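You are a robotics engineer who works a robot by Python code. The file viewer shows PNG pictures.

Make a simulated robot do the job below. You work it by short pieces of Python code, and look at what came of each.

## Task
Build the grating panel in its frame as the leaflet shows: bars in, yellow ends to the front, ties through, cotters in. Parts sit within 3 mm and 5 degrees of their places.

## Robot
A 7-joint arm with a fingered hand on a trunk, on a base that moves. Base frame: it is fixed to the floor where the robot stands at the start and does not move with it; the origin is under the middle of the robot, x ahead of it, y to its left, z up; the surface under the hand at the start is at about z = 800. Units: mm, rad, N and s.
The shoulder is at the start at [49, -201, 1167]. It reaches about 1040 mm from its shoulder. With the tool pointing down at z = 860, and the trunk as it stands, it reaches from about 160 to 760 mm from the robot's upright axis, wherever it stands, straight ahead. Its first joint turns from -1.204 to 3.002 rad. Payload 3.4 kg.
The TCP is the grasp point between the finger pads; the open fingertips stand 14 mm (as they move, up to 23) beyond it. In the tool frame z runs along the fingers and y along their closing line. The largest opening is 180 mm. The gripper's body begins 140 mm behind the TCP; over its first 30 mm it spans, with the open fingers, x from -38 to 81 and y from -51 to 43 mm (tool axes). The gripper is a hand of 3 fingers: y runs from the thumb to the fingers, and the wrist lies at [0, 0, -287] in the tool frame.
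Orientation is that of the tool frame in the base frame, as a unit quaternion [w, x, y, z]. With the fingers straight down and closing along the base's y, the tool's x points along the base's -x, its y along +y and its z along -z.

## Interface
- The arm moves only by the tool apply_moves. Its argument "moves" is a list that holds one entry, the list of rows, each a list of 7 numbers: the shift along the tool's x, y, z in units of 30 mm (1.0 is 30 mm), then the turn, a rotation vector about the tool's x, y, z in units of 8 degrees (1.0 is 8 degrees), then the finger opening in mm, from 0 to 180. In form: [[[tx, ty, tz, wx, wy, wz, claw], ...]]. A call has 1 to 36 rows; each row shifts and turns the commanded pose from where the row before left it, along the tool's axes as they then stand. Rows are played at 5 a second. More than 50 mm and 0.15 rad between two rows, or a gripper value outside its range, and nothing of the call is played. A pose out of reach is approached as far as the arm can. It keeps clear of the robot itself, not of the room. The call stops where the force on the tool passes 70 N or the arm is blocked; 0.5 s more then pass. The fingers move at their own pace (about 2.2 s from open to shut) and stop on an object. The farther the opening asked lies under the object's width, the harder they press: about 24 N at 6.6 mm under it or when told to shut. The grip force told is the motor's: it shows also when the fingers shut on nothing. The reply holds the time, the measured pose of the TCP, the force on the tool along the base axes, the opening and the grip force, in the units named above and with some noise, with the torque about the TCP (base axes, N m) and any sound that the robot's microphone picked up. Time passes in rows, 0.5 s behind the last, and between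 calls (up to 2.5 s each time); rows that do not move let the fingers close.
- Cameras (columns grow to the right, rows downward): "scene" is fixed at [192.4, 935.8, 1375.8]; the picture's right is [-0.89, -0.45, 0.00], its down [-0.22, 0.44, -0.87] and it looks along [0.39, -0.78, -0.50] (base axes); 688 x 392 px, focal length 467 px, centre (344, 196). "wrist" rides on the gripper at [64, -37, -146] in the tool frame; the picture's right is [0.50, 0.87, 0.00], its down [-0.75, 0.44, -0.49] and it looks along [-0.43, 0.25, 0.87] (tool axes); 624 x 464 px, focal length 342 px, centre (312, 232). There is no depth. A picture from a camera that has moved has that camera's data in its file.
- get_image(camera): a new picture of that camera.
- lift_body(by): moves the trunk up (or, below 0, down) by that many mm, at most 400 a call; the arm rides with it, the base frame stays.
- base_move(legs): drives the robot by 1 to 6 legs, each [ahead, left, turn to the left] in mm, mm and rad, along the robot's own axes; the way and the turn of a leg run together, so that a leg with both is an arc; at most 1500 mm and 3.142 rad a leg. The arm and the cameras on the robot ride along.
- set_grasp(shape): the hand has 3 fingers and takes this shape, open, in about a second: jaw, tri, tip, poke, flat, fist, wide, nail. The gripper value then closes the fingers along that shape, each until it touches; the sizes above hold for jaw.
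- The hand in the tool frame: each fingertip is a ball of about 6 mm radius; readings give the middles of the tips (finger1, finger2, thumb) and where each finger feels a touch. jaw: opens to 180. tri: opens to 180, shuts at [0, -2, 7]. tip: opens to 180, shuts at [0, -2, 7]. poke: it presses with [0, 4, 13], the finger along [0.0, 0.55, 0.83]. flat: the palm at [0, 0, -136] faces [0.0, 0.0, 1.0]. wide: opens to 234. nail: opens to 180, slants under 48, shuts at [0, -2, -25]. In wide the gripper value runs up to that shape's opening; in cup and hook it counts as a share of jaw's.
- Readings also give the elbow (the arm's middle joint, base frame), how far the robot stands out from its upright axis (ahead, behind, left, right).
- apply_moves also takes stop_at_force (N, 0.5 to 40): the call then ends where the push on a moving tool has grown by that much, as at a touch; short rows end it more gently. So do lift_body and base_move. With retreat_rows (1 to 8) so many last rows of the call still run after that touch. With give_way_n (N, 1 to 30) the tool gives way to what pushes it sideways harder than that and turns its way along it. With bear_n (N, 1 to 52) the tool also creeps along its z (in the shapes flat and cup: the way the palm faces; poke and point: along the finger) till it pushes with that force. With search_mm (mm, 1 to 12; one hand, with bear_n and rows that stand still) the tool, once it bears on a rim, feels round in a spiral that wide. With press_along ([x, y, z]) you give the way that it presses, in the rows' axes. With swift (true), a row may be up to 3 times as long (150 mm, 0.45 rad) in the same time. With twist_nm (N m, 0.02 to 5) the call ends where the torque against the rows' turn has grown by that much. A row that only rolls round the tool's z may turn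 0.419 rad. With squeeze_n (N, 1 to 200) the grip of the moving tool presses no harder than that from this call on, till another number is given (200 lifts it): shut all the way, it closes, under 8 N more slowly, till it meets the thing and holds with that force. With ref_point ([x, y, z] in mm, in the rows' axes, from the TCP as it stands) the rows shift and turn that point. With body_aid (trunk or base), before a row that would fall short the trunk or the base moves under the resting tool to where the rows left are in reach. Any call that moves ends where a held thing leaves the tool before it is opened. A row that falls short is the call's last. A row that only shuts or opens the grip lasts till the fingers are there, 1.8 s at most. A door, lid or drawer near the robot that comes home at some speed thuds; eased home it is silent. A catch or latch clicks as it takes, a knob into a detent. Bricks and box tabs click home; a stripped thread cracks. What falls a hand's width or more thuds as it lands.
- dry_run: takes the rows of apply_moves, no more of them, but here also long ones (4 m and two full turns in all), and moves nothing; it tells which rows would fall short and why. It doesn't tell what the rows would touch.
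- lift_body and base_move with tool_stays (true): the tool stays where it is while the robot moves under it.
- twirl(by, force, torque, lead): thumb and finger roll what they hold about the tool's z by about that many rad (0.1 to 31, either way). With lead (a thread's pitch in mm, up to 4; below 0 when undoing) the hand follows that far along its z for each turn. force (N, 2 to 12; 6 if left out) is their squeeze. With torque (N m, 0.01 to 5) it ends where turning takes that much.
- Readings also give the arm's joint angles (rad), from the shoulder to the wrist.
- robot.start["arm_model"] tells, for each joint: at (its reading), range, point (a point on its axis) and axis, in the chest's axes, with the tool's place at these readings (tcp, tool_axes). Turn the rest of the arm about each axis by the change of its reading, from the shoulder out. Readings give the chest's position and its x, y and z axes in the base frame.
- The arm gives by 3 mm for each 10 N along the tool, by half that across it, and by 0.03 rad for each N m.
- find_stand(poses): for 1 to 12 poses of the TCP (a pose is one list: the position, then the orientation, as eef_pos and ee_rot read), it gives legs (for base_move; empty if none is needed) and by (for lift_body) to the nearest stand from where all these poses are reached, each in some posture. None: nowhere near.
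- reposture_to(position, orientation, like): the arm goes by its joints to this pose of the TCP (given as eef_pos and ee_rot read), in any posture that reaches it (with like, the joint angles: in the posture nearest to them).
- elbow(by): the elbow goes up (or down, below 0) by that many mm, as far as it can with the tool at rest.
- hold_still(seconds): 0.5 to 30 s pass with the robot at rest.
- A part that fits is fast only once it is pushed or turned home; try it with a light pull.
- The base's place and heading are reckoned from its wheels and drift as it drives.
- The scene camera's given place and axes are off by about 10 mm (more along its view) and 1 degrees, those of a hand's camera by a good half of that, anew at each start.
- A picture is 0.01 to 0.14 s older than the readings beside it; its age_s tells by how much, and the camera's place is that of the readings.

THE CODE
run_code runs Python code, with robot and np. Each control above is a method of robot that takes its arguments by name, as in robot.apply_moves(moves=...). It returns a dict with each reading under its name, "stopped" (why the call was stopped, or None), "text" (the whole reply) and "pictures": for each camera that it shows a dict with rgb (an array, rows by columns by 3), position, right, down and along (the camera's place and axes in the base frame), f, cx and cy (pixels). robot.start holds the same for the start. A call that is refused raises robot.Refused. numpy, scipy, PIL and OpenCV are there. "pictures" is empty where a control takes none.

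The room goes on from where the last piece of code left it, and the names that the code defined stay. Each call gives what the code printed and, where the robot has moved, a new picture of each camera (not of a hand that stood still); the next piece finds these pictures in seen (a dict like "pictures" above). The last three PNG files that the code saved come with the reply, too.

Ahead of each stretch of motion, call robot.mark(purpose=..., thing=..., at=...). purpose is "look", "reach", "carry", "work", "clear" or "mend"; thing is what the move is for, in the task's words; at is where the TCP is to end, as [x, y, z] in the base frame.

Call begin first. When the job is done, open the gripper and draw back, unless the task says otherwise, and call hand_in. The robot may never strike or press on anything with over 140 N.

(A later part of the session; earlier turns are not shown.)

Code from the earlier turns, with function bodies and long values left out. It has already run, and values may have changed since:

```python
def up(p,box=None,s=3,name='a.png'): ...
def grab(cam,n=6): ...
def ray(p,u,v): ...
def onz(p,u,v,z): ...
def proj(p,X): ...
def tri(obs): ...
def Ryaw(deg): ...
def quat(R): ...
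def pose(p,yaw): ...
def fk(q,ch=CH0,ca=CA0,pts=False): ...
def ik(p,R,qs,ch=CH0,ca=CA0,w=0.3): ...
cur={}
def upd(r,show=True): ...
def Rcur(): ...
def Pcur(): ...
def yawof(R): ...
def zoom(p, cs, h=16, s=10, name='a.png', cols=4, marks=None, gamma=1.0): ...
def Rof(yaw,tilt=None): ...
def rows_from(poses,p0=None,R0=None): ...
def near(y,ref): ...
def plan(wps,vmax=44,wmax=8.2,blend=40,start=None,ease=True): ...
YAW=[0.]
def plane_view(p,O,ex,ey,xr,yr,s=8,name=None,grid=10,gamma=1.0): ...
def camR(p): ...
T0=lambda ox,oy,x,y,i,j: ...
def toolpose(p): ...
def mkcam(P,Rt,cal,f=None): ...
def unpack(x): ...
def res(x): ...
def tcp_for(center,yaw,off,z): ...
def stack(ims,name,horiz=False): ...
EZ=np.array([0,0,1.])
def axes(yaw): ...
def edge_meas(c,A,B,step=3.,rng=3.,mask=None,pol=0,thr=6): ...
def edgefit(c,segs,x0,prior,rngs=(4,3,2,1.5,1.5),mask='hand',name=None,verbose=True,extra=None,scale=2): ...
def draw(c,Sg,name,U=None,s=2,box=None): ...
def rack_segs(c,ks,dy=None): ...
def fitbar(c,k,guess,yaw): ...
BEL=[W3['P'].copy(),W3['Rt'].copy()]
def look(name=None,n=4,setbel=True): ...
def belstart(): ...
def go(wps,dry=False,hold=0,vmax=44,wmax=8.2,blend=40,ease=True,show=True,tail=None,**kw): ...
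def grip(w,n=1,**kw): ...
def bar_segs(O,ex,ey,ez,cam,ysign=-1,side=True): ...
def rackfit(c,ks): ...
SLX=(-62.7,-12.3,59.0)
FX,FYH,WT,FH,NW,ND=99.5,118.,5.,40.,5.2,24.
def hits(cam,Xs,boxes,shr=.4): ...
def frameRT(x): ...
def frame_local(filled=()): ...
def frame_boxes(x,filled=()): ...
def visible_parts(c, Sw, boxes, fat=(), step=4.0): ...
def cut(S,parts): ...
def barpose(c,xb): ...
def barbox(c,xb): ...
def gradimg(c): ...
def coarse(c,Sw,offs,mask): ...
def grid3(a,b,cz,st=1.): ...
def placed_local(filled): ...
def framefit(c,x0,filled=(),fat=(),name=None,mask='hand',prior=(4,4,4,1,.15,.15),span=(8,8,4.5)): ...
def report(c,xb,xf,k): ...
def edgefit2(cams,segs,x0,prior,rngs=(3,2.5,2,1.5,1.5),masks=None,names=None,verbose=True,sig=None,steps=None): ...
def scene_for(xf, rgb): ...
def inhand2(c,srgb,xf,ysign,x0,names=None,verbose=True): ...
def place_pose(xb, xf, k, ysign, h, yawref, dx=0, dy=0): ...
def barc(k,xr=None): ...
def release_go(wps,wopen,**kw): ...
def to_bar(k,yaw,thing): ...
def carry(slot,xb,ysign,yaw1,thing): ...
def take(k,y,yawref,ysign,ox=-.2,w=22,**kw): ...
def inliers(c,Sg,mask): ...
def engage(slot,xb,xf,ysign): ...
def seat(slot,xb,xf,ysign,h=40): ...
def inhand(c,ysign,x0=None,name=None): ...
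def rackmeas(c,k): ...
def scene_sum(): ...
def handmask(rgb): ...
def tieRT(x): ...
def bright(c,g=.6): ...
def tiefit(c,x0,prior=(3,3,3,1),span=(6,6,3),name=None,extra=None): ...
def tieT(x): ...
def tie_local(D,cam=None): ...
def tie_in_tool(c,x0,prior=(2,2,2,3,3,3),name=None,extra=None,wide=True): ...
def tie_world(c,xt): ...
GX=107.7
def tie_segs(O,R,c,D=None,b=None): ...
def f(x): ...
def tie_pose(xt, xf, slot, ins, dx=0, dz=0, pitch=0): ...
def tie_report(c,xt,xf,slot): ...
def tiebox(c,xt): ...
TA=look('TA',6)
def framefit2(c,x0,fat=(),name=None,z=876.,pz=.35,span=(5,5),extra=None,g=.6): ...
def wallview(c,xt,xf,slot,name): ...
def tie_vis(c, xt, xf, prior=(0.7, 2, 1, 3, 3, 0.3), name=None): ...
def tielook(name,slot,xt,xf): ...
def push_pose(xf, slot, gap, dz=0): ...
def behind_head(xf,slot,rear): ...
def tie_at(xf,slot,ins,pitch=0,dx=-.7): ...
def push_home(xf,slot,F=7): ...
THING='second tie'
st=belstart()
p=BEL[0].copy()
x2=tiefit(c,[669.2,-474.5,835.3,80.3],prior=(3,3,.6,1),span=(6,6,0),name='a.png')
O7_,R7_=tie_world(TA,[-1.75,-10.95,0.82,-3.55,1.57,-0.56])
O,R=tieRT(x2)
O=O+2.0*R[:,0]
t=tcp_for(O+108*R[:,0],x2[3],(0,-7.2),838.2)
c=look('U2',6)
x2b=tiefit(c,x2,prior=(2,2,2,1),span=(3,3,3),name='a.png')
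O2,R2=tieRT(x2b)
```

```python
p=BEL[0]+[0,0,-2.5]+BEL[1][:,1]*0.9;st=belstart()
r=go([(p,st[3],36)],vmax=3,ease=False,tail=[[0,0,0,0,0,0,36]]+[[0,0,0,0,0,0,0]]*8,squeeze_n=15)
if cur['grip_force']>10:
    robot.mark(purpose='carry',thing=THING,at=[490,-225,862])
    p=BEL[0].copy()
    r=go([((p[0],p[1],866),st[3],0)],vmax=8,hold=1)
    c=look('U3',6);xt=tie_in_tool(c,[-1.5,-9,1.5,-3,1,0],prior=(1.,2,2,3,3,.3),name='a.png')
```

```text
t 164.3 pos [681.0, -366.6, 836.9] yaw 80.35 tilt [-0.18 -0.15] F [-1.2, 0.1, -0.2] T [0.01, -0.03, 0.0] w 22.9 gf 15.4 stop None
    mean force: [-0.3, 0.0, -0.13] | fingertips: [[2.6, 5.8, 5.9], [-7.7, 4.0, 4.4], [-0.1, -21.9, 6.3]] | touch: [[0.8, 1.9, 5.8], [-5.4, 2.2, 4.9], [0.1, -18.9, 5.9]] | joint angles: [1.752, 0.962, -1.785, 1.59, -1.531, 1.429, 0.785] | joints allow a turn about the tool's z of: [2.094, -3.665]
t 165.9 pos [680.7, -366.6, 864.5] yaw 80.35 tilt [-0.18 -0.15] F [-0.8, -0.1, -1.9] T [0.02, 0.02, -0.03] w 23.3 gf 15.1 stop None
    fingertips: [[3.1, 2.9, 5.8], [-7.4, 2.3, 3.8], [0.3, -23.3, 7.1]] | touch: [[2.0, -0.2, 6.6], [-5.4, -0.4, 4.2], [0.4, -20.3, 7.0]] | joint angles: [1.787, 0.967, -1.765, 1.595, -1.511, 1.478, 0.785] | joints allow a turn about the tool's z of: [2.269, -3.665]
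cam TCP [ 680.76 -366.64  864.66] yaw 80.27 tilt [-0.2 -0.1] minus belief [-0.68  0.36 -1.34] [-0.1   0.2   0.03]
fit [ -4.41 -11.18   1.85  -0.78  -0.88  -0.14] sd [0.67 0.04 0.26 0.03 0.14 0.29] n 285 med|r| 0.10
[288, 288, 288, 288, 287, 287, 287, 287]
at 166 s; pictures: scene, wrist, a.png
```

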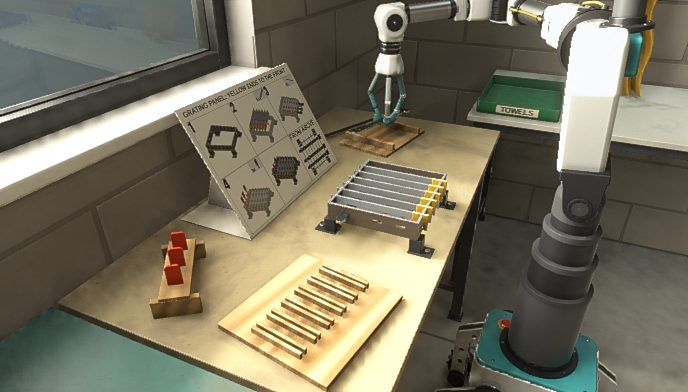

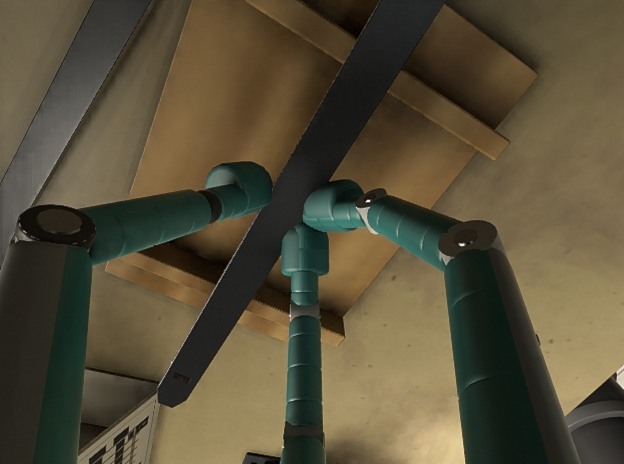

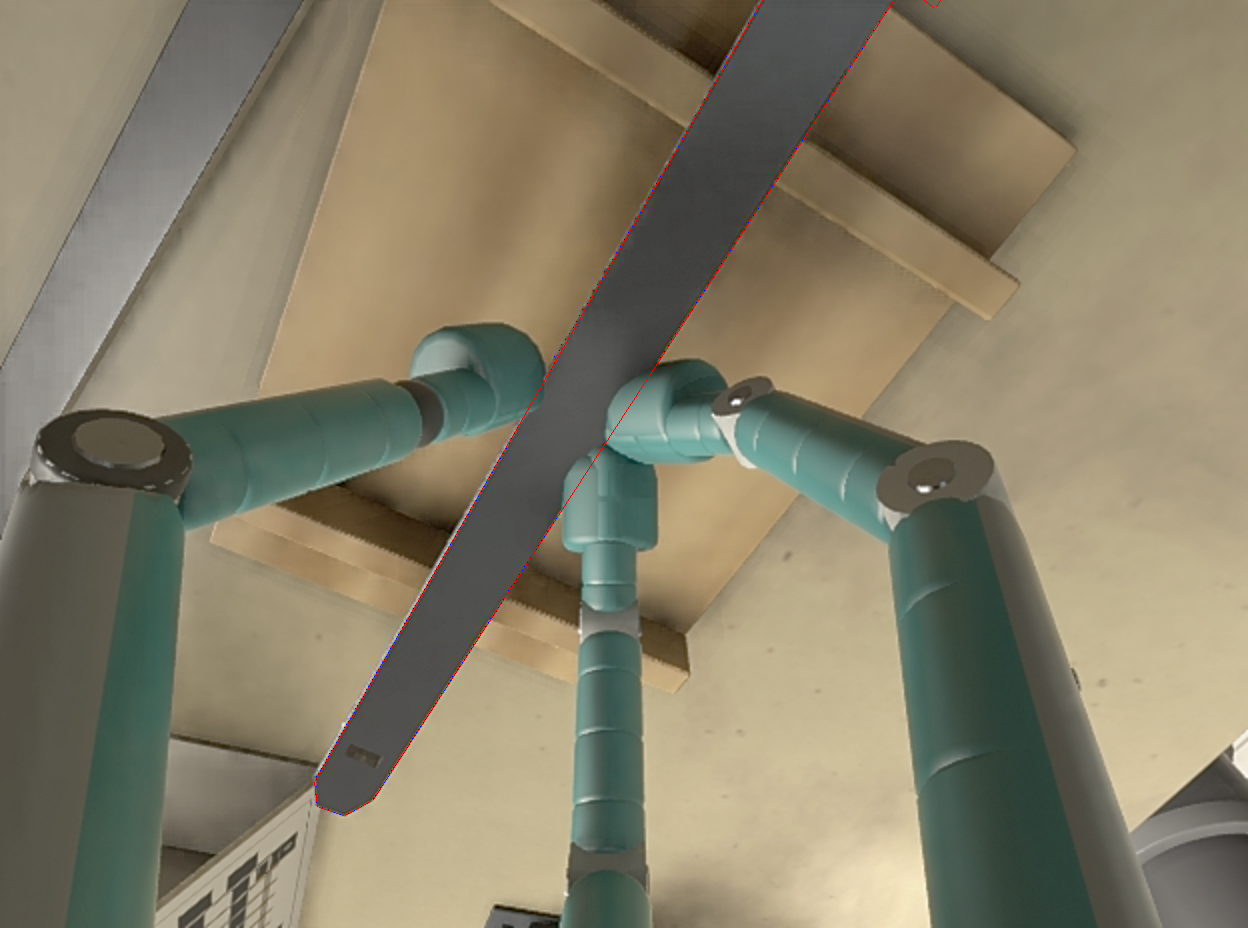

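```python
XG=-.8
xt=tie_in_tool(c,[XG,-11,1.8,-.8,-1.5,0],prior=(.02,2,2,3,3,.3),wide=False)
XF=np.r_[502.7,68.5,876,2.2]
a=tie_pose(xt,XF,1,-10,dx=-.5);print(a)
p=BEL[0].copy();st=belstart();fy=frameRT(XF)[1][:,1]
r=go([(a[0]-60*fy+[0,0,6],a[1],0,a[3]),a],vmax=20,wmax=3,blend=45,hold=2)
def tielook(name,slot,xt,xf,wide=False):
    c=look(name,8);x0=xt.copy();x0[0]=XG
    if wide: x0=tie_in_tool(c,x0,prior=(.02,2,2,3,3,.3))
    xf=framefit2(c,xf,fat=[tiebox(c,x0)],span=(3,3));xt=tie_vis(c,x0,xf,prior=(.02,2,1,3,3,.3),name='a.png');o=tie_report(c,xt,xf,slot)
    Of,Rf=frameRT(xf);O=Of+Rf@[SLX[slot],-FYH,0]
    plane_view(c,O,-Rf[:,0],-EZ,(-25,25),(-5,42),14,'b.png',grid=5,gamma=.55)
    return c,xt,xf,o
c,xt,xf,o=tielook('U4',1,xt,XF,True)
```

```text
fit [ -0.8  -11.22   1.35  -0.87  -1.42  -0.54] sd [0.02 0.05 0.25 0.02 0.1  0.29] n 290 med|r| 0.18
[273, 273, 273, 273, 272]
(array([ 489.96, -225.02,  861.88]), np.float64(93.07902338827449), 0, array([-1.44,  0.49, -0.01]))
t 169.3 pos [489.8, -225.0, 860.6] yaw 93.09 tilt [-0.62 -1.15] F [-0.5, -0.2, -1.5] T [0.0, 0.03, 0.0] w 23.9 gf 14.8 stop None
    mean force: [0.21, 0.23, -2.53] | fingertips: [[2.1, 3.7, 6.3], [-6.4, 2.0, 4.2], [-0.8, -23.9, 5.7]] | touch: [[2.2, 0.0, 6.5], [-6.0, -1.0, 4.3], [1.0, -20.7, 5.9]] | joint angles: [1.812, 0.862, -1.773, 2.204, -1.552, 1.466, 1.276] | joints allow a turn about the tool's z of: [1.745, -4.189]
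cam TCP [ 489.85 -224.83  862.83] yaw 93.06 tilt [-0.58 -1.12] minus belief [-0.11  0.19  0.96] [ 0.32  0.09 -0.03]
fit [ -0.8  -11.68   1.56  -2.7   -0.33  -0.63] sd [0.02 0.04 0.23 0.02 0.09 0.29] n 288 med|r| 0.10
[298, 298, 298, 298, 298, 298, 298, 298]
fit [502.98  69.68 876.34   2.14  -0.13   0.05] sd [0.32 0.33 0.24 0.15 0.07 0.08] n 181 med|r| 0.19
fit [ -0.8  -11.68   1.54  -2.7   -0.33  -0.66] sd [0.02 0.04 0.23 0.02 0.09 0.29] n 288 med|r| 0.10
tip [  4.94 -11.04  -2.14]  grip [  -0.17 -174.83   -0.27]  shoulder [  -3.53 -282.47    0.95]
at 169 s; pictures: scene, wrist, a.png, b.png
```

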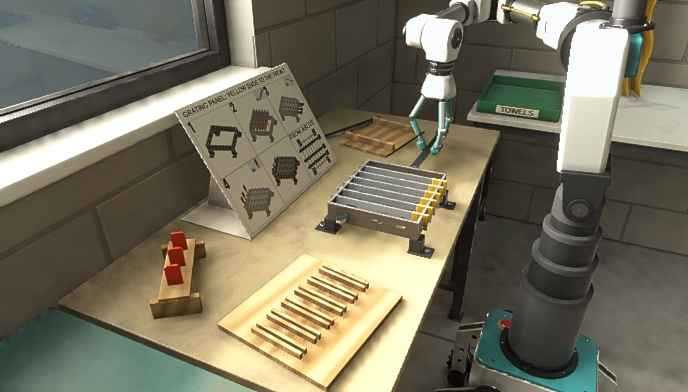

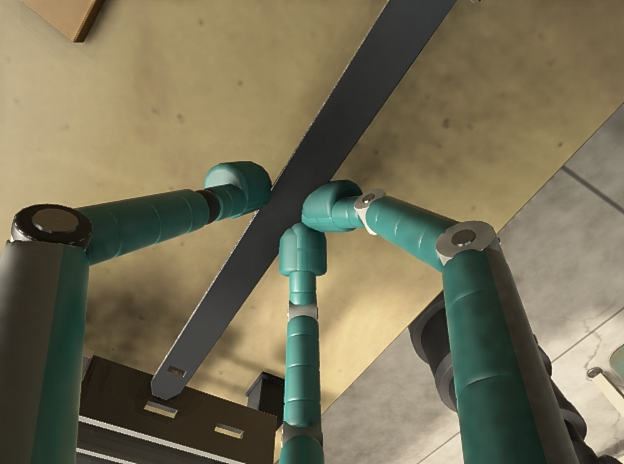

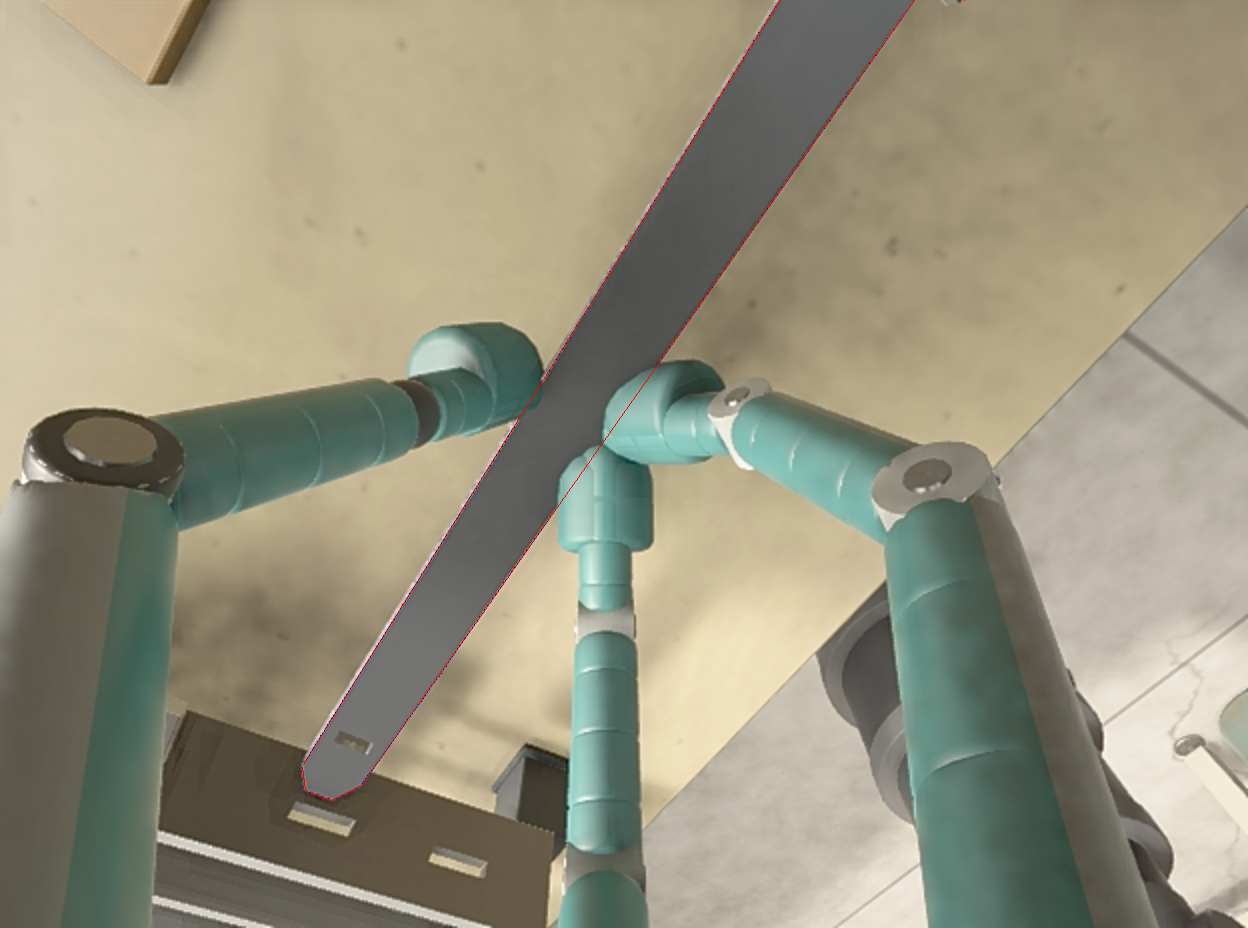

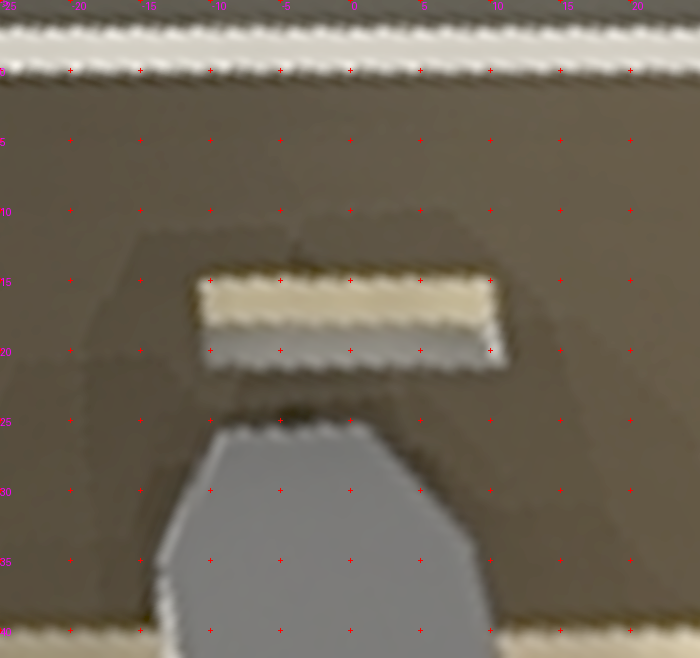

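```python
a=tie_pose(xt,xf,1,-1.5,dx=0,dz=.1)
r=go([a],vmax=3,wmax=.7,hold=2)
c,xt,xf,o=tielook('U5',1,xt,xf)
```

```text
t 170.8 pos [488.5, -216.8, 862.7] yaw 94.79 tilt [-0.37 -0.91] F [-0.9, 0.7, -2.6] T [-0.01, 0.03, -0.02] w 23.9 gf 14.9 stop None
    mean force: [-0.01, 0.19, -2.36] | fingertips: [[2.1, 3.7, 6.3], [-6.4, 2.0, 4.2], [-0.8, -23.9, 5.7]] | touch: [[2.4, -0.1, 5.8], [-6.4, -1.2, 4.9], [0.3, -20.6, 6.6]] | joint angles: [1.806, 0.838, -1.765, 2.203, -1.552, 1.461, 1.265] | joints allow a turn about the tool's z of: [1.745, -4.189]
cam TCP [ 489.26 -216.39  863.61] yaw 94.75 tilt [-0.34 -0.9 ] minus belief [-0.46 -0.62  0.42] [-0.41 -0.36 -0.09]
fit [502.9   68.5  875.83   2.06  -0.2    0.04] sd [0.37 0.29 0.19 0.14 0.07 0.08] n 222 med|r| 0.15
fit [ -0.8  -11.66   1.66  -2.74  -0.54  -0.67] sd [0.02 0.04 0.23 0.02 0.1  0.28] n 286 med|r| 0.10
tip [ 0.2  -0.96  0.2 ]  grip [   0.02 -164.84    0.65]  shoulder [  -0.1  -272.54    0.94]
at 171 s; pictures: scene, wrist, a.png, b.png
```

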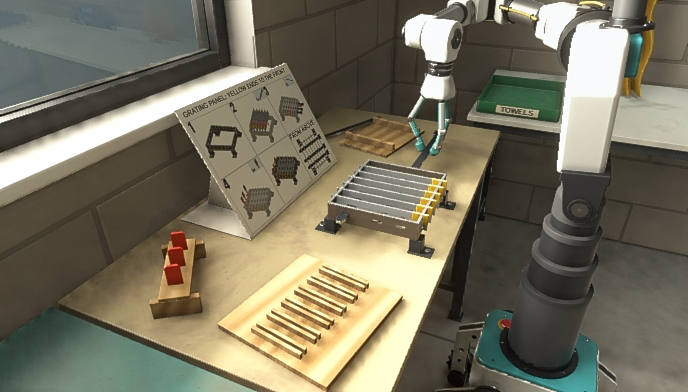

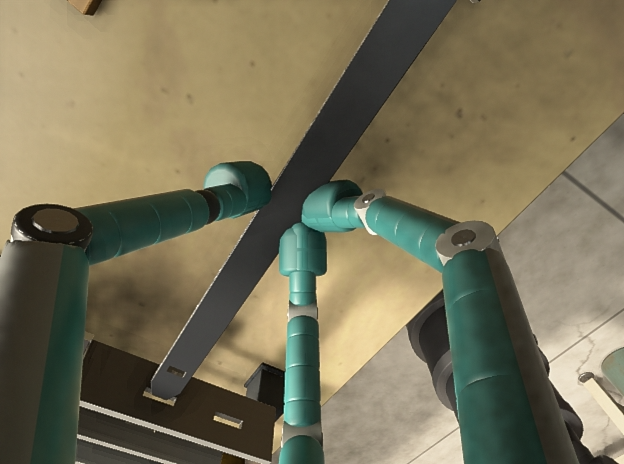

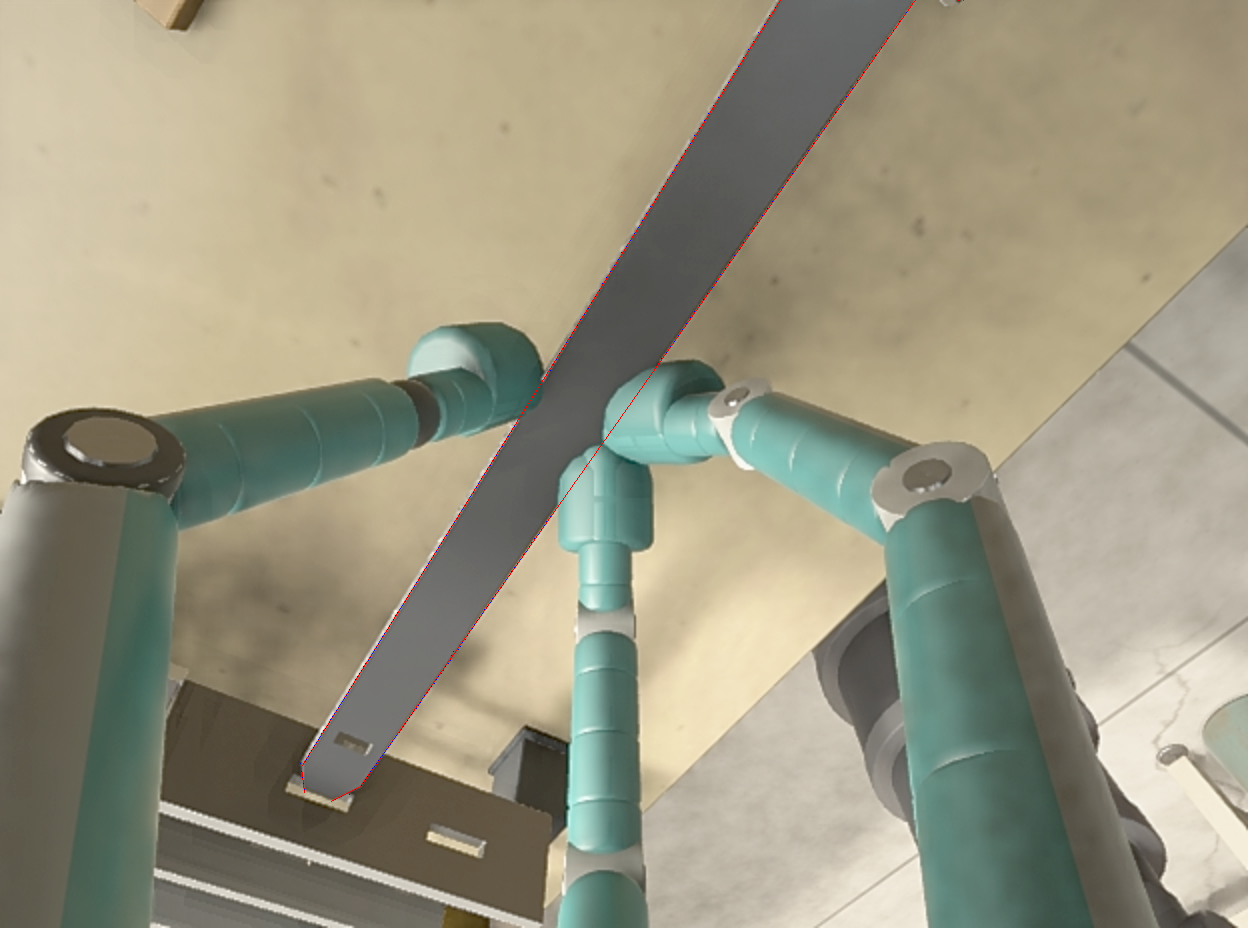

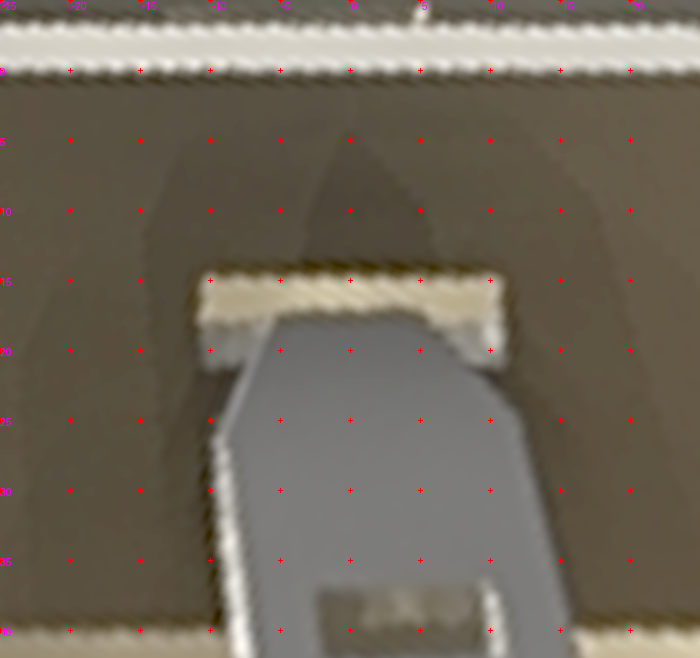

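```python
def feed(xt,xf,slot,dx=0,dz=0,end=124):
    a=tie_pose(xt,xf,slot,0,dx=dx,dz=dz);b=tie_pose(xt,xf,slot,10,dx=dx,dz=dz);e=tie_pose(xt,xf,slot,end,dx=dx,dz=dz+.3)
    robot.mark(purpose='work',thing=THING,at=[float(v) for v in e[0]])
    p1,_=plan([a,b],vmax=1.8,wmax=1,blend=.2,start=belstart(),ease=False);p2,en=plan([e],vmax=4.6,start=np.r_[b[0],b[1],0,b[3]])
    P=p1+p2;rows=rows_from(P,BEL[0],BEL[1]);print(len(rows))
    r=upd(robot.apply_moves(moves=[rows[:36]],stop_at_force=3.2));YAW[0]=en[3]
    BEL[0],BEL[1]=(Pcur(),Rcur()) if r['stopped'] else (P[:36][-1][0].copy(),P[:36][-1][1].copy())
    return r
r=feed(xt,xf,1,dz=-.1)
c,xt,xf,o=tielook('U6',1,xt,xf)
```

```text
34
t 172.3 pos [490.3, -211.9, 861.1] yaw 94.78 tilt [-0.8  -0.36] F [0.8, -1.6, -2.3] T [-0.02, 0.02, -0.05] w 23.8 gf 15.5 stop stopped in row 5: the force on the tool changed by as much as was asked; the commanded pose now lies on the row's line, as far along as the tool got
    fingertips: [[3.3, 2.8, 5.9], [-6.4, 2.0, 4.2], [-0.8, -23.9, 5.7]] | touch: [[1.6, -0.9, 6.6], [-5.4, -0.9, 4.9], [0.3, -20.6, 5.5]] | joint angles: [1.806, 0.833, -1.768, 2.197, -1.546, 1.452, 1.265] | joints allow a turn about the tool's z of: [1.745, -4.189] | stopped in row 5: the force on the tool changed by as much as was asked; the commanded pose now lies on the row's line, as far along as the tool got
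cam TCP [ 490.1  -212.95  862.32] yaw 94.78 tilt [-0.62 -0.33] minus belief [-0.2  -1.05  1.22] [ 0.03 -0.17 -0.01]
fit [503.52  69.03 875.92   2.14  -0.17  -0.  ] sd [0.35 0.28 0.18 0.14 0.07 0.08] n 237 med|r| 0.18
fit [ -0.8  -11.84   1.79  -2.63  -0.77  -0.67] sd [0.02 0.04 0.23 0.02 0.11 0.29] n 283 med|r| 0.11
tip [0.13 1.97 1.03]  grip [   0.13 -161.9    -0.78]  shoulder [   0.13 -269.59   -1.97]
at 172 s; pictures: scene, wrist, a.png, b.png
```

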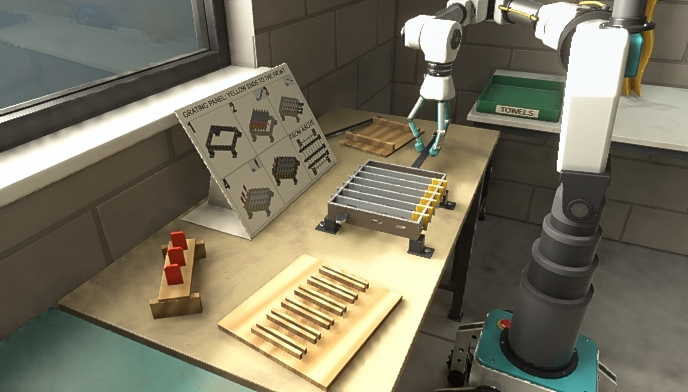

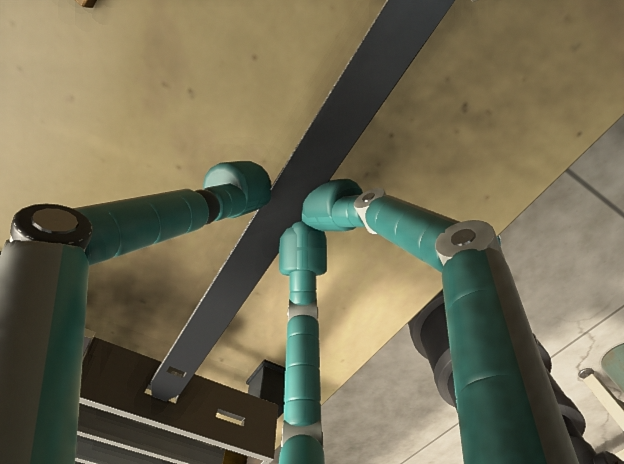

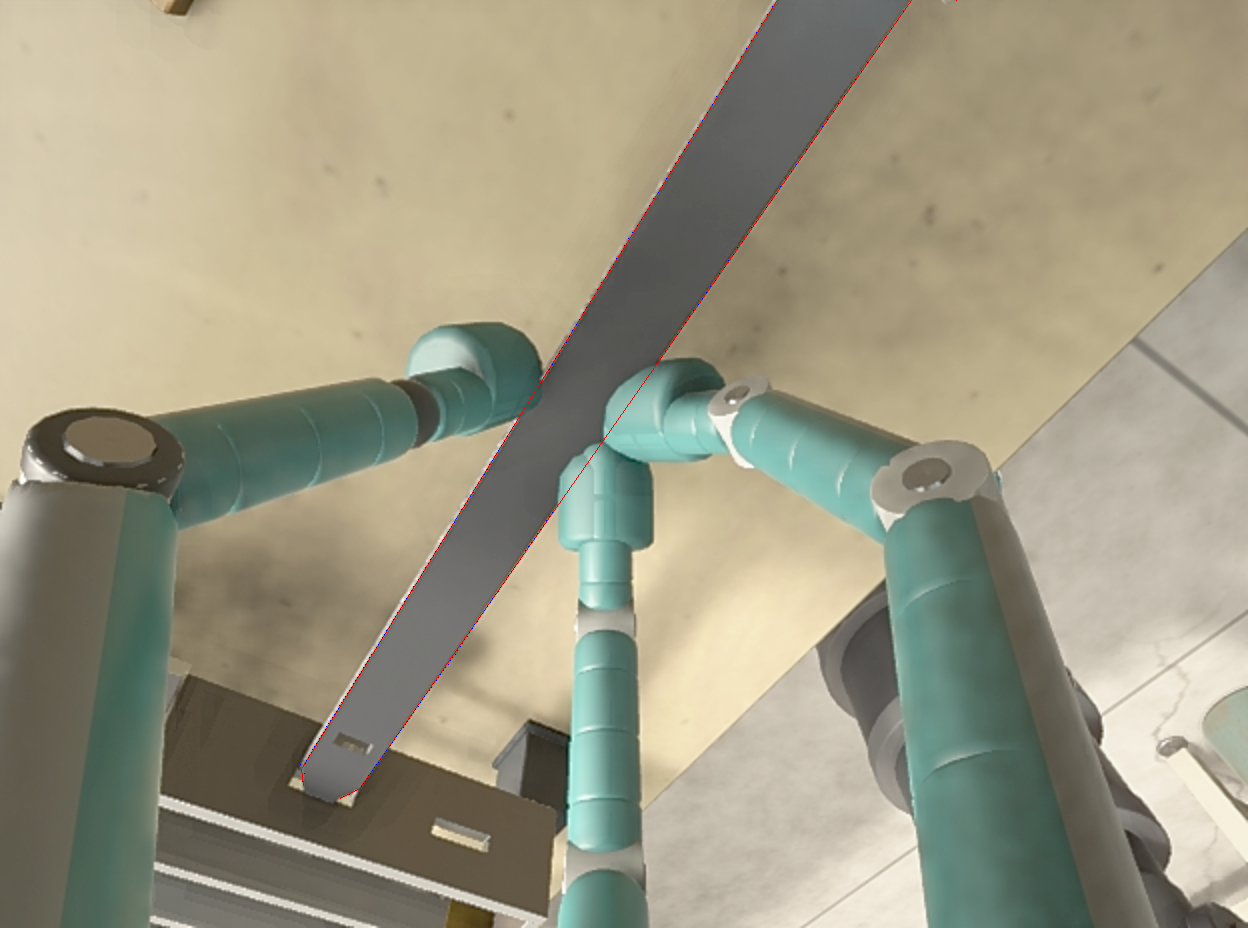

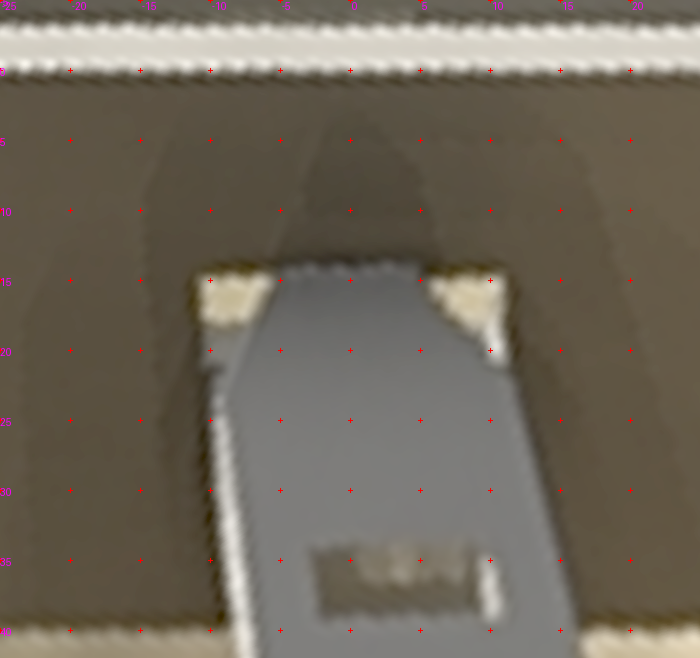

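```python
def nudge(xt,xf,back,dtip,fwd,F=2.5,dgrip=0,dx=0):
    # back off, move the tip by dtip (up) by turning about the pinch, then go forward
    st=belstart();Rf=frameRT(xf)[1];fy=Rf[:,1];p=BEL[0].copy()
    tl=st[5:]+Rf[:,0]*np.degrees((dtip-dgrip)/164.);d=np.array([0,0,dgrip])+dx*Rf[:,0]
    p1,_=plan([(p-back*fy,st[3],0,st[5:])],vmax=2,start=st,ease=False)
    w=(p-back*fy+d,st[3],0,tl);p2,_=plan([w],vmax=1.5,wmax=.4,start=np.r_[p-back*fy,st[3:]],ease=False)
    P=p1+p2+[p2[-1]]
    if fwd: P+=plan([(p+fwd*fy+d,st[3],0,tl)],vmax=1.6,start=np.r_[w[0],w[1],0,w[3]],ease=False)[0]
    r=upd(robot.apply_moves(moves=[rows_from(P,BEL[0],BEL[1])],stop_at_force=F))
    BEL[0],BEL[1]=(Pcur(),Rcur()) if r['stopped'] else (P[-1][0].copy(),P[-1][1].copy())
    return r
robot.mark(purpose='mend',thing=THING,at=[490,-200,862])
r=nudge(xt,xf,1.8,-1.8,10,F=3.5)
c,xt,xf,o=tielook('U7',1,xt,xf)
```

```text
t 175.2 pos [490.1, -201.9, 860.9] yaw 94.79 tilt [-0.93 -1.01] F [0.2, 0.1, -2.5] T [-0.01, 0.05, 0.02] w 23.6 gf 15.4 stop None
    fingertips: [[3.3, 2.8, 5.9], [-6.4, 2.0, 4.2], [-0.8, -23.9, 5.7]] | touch: [[2.1, -0.2, 6.5], [-6.0, -1.5, 5.1], [-0.7, -20.1, 6.0]] | joint angles: [1.801, 0.787, -1.766, 2.185, -1.546, 1.463, 1.297] | joints allow a turn about the tool's z of: [1.745, -4.189]
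cam TCP [ 490.4  -201.84  860.98] yaw 94.80 tilt [-0.77 -1.26] minus belief [ 0.67  1.12 -1.31] [-0.3   0.17  0.02]
fit [504.63  69.59 875.47   2.13  -0.2    0.  ] sd [0.33 0.26 0.18 0.14 0.06 0.08] n 257 med|r| 0.18
fit [ -0.8  -11.83   1.82  -2.18  -1.54  -0.67] sd [0.02 0.05 0.25 0.03 0.17 0.3 ] n 279 med|r| 0.09
tip [-1.6  12.52 -0.35]  grip [  -0.26 -151.34   -1.83]  shoulder [   0.62 -259.03   -2.8 ]
at 175 s; pictures: scene, wrist, a.png, b.png
```

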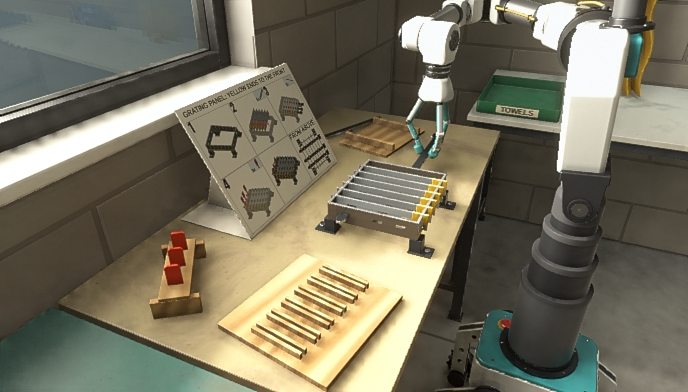

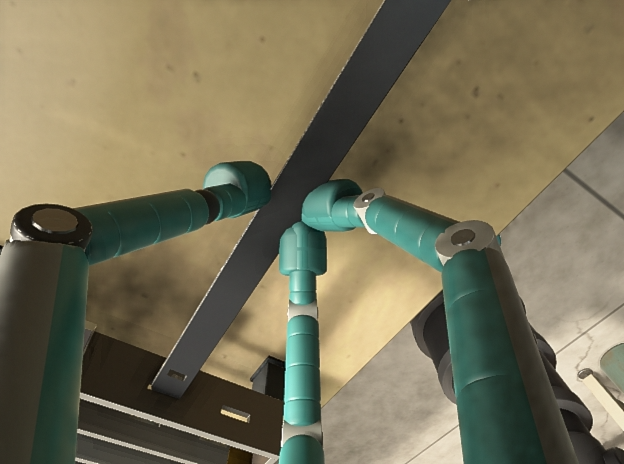

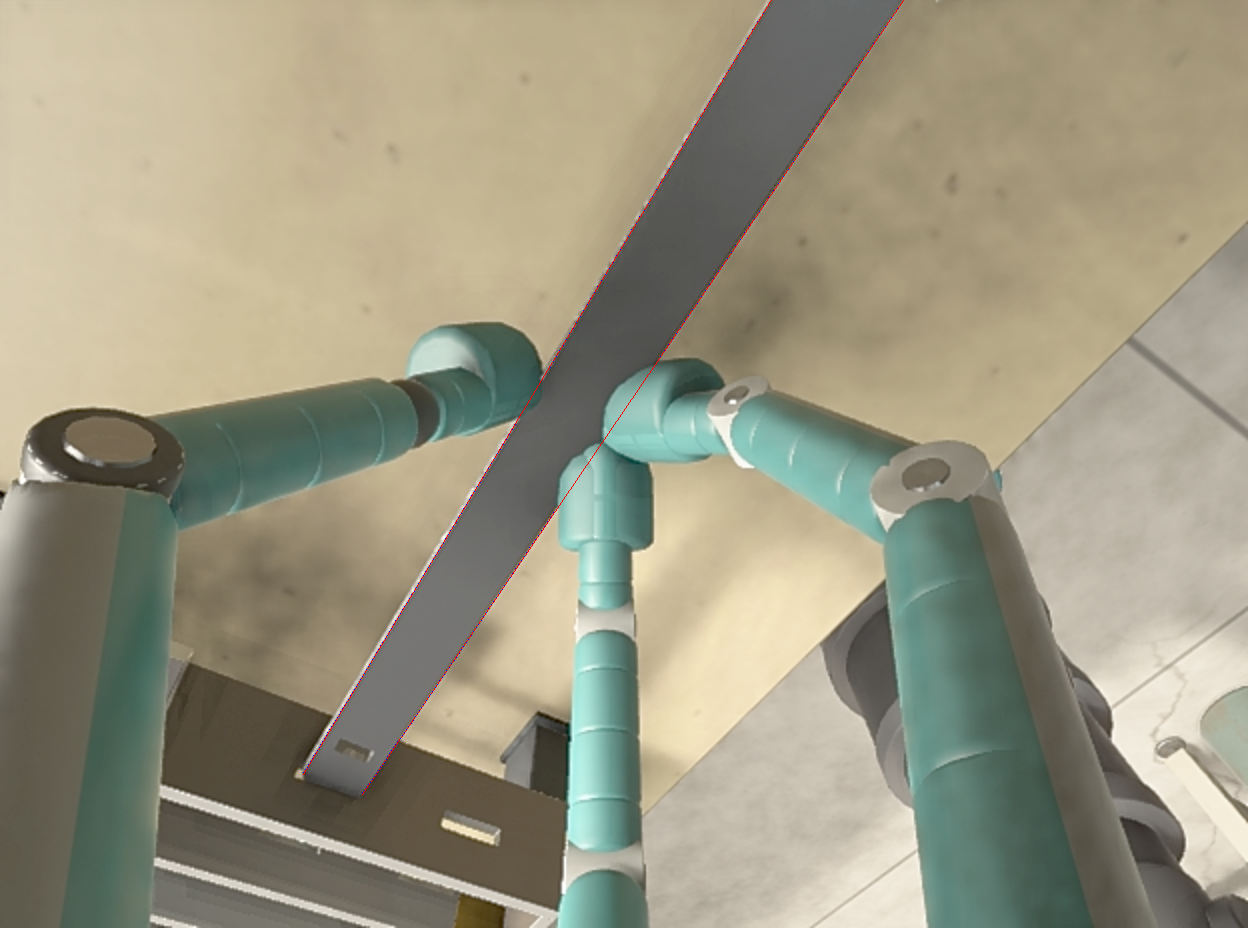

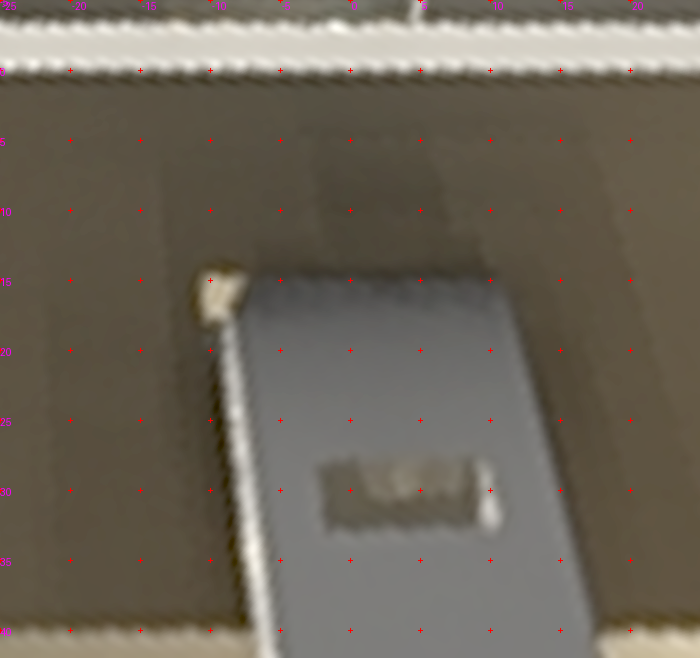

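```python
robot.mark(purpose='work',thing=THING,at=[485,-90,862])
a=tie_pose(xt,xf,1,22,dx=-.3,dz=.1);b=tie_pose(xt,xf,1,125,dx=-.3,dz=.3)
r=go([a,b],vmax=4.5,wmax=.6,blend=2,stop_at_force=4)
c,xt,xf,o=tielook('U8',1,xt,xf)
```

```text
t 181.1 pos [485.5, -88.8, 862.7] yaw 94.88 tilt [-0.82 -1.74] F [0.9, -0.9, -3.3] T [0.0, 0.01, -0.02] w 23.6 gf 14.8 stop None
    fingertips: [[3.3, 2.8, 5.9], [-6.8, 3.0, 5.6], [-0.8, -23.9, 5.7]] | touch: [[2.0, -1.0, 6.3], [-6.2, -1.3, 5.1], [0.7, -21.4, 6.6]] | joint angles: [1.775, 0.44, -1.724, 2.042, -1.524, 1.461, 1.503] | joints allow a turn about the tool's z of: [1.92, -4.363]
cam TCP [484.87 -87.87 863.73] yaw 94.85 tilt [-0.76 -1.61] minus belief [-1.28  1.46  1.02] [0.16 0.17 0.52]
fit [502.52  69.91 875.79   2.32   0.15   0.08] sd [0.14 0.12 0.08 0.05 0.04 0.06] n 790 med|r| 0.29
fit [ -0.8  -11.6    3.55  -2.34   0.25  -0.74] sd [0.02 0.06 0.38 0.06 0.33 0.3 ] n 170 med|r| 0.07
tip [ -0.73 126.01  -5.47]  grip [ -0.21 -37.77   0.19]  shoulder [   0.14 -145.41    3.91]
at 181 s; pictures: scene, wrist, a.png, b.png
```

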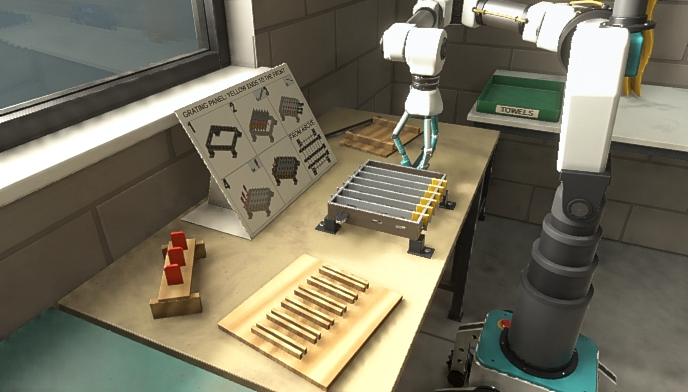

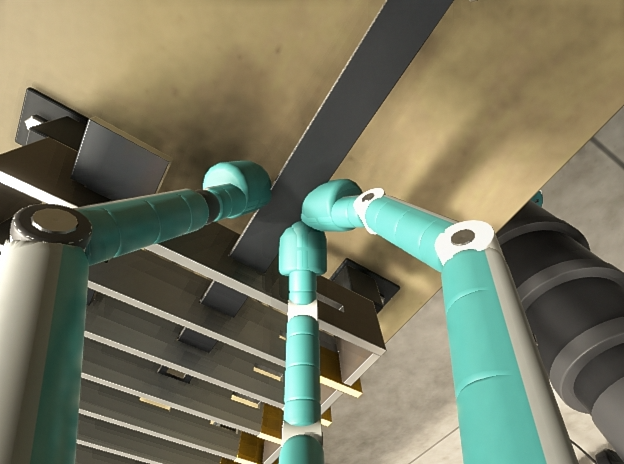

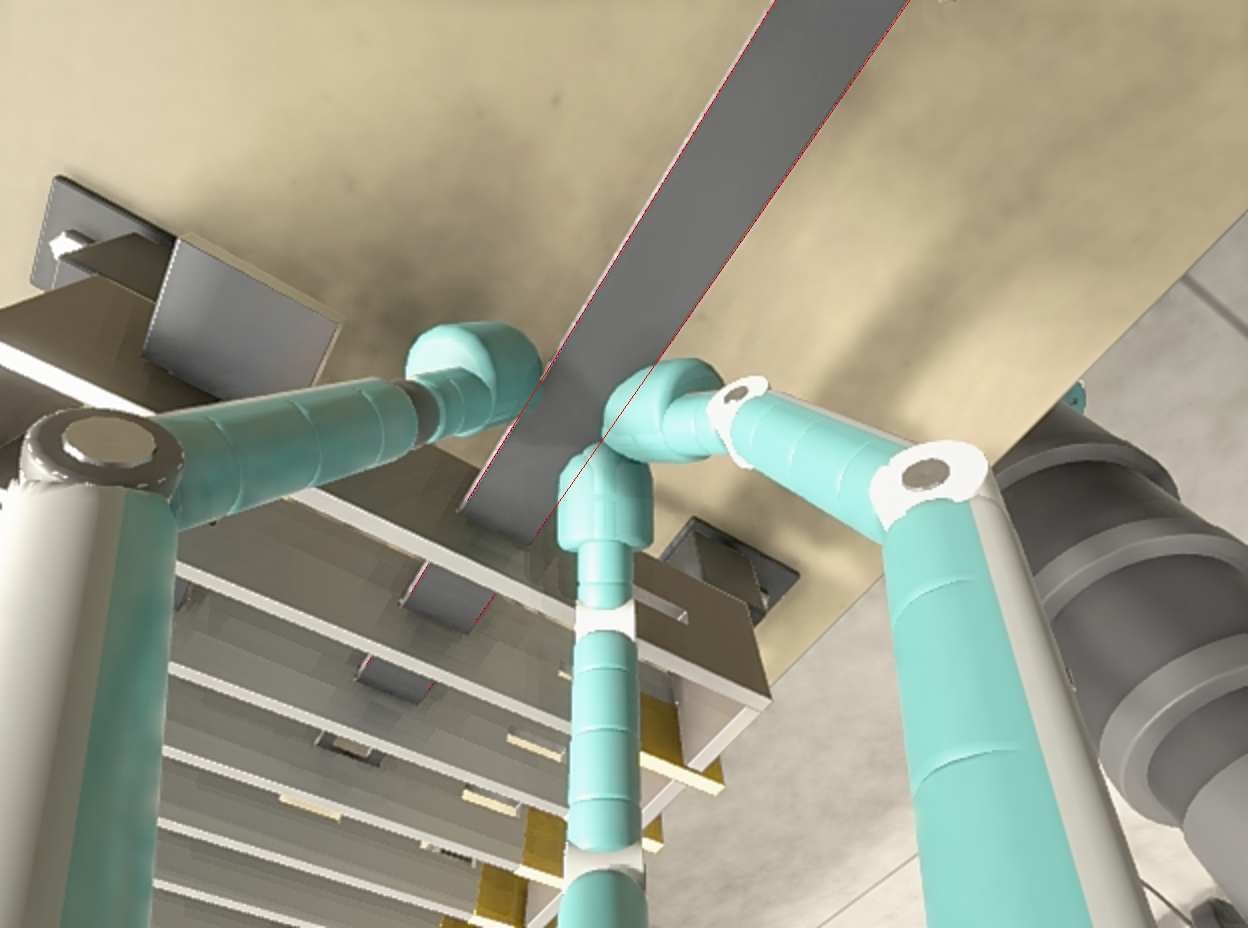

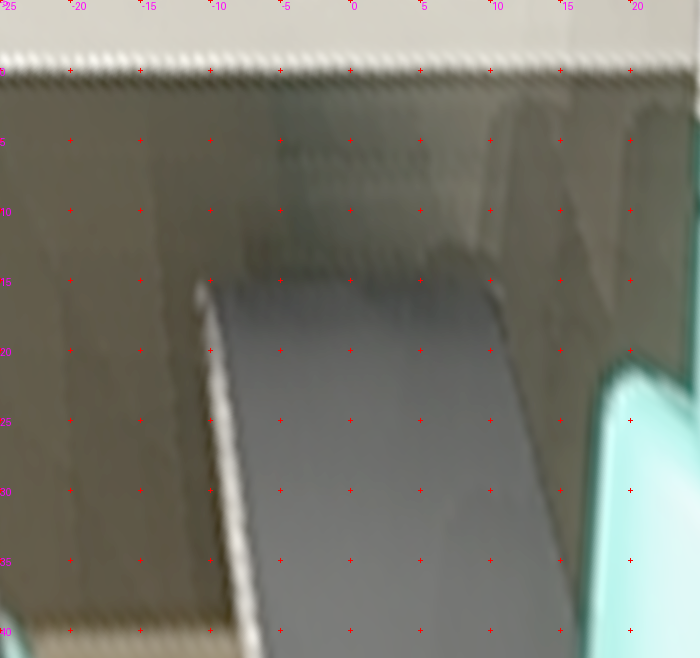

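```python
import inspect
q=push_pose(xf,1,187); robot.mark(purpose='reach',thing=THING,at=[float(v) for v in q[0]])
r=behind_head(xf,1,177)
c=look('V1',8)
Of,Rf=frameRT(xf)
print([Rf.T@(t-Of)-[SLX[1],-FYH,0] for t in c['tips']])
```

```text
11 every row is in reach
fingertips at the last pose, as now bent (base frame): [[501.0, -250.0, 852.0], [497.0, -242.0, 858.0], [523.0, -235.0, 860.0]]
t 183.8 pos [501.2, -248.1, 859.9] yaw 125.74 tilt [-1.07 28.67] F [0.1, -0.8, -0.4] T [0.0, -0.02, 0.01] w 0.2 gf 14.7 stop None
    fingertips: [[4.5, 2.6, 7.3], [-4.5, 1.9, 7.7], [-0.6, -3.8, 5.8]] | joint angles: [1.51, 1.349, -1.618, 2.145, -1.297, 1.077, 0.108] | joints allow a turn about the tool's z of: [2.967, -2.967]
cam TCP [ 500.84 -247.88  859.66] yaw 125.60 tilt [-1.04 28.65] minus belief [-1.55 -0.23 -0.63] [ 0.02  0.08 -0.39]
[array([-486.99,   68.58, -868.96]), array([-496.01,   68.25, -868.57]), array([-492.35,   62.39, -870.45])]
at 184 s; pictures: scene, wrist
```

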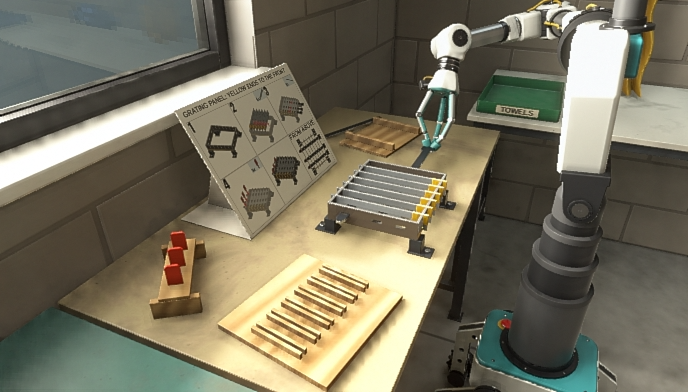

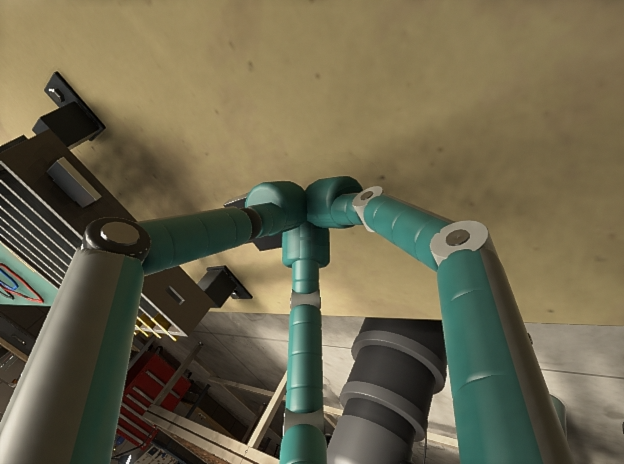

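```python
for t in c['tips']:
    print(Rf.T@(c['P']+c['Rt']@t-Of)-[SLX[1],-FYH,0])
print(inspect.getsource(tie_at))
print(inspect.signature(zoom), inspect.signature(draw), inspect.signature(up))
s=grab('scene',6)
from PIL import Image
Image.fromarray(s['rgb'][100:240,320:480].astype(np.uint8)).resize((1120,980),Image.BICUBIC).save('a.png')
Image.fromarray(bright(c)['rgb'][120:330,130:400].astype(np.uint8)).resize((1080,840),Image.BICUBIC).save('b.png')
```

```text
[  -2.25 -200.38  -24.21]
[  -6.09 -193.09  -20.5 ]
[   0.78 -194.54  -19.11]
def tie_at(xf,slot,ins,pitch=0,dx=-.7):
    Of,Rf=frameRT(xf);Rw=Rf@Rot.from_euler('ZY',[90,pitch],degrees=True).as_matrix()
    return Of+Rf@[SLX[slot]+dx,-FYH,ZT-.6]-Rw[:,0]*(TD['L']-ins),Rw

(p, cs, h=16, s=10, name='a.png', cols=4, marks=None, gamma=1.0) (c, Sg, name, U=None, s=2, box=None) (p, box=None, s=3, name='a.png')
at 184 s; pictures: a.png, b.png
```

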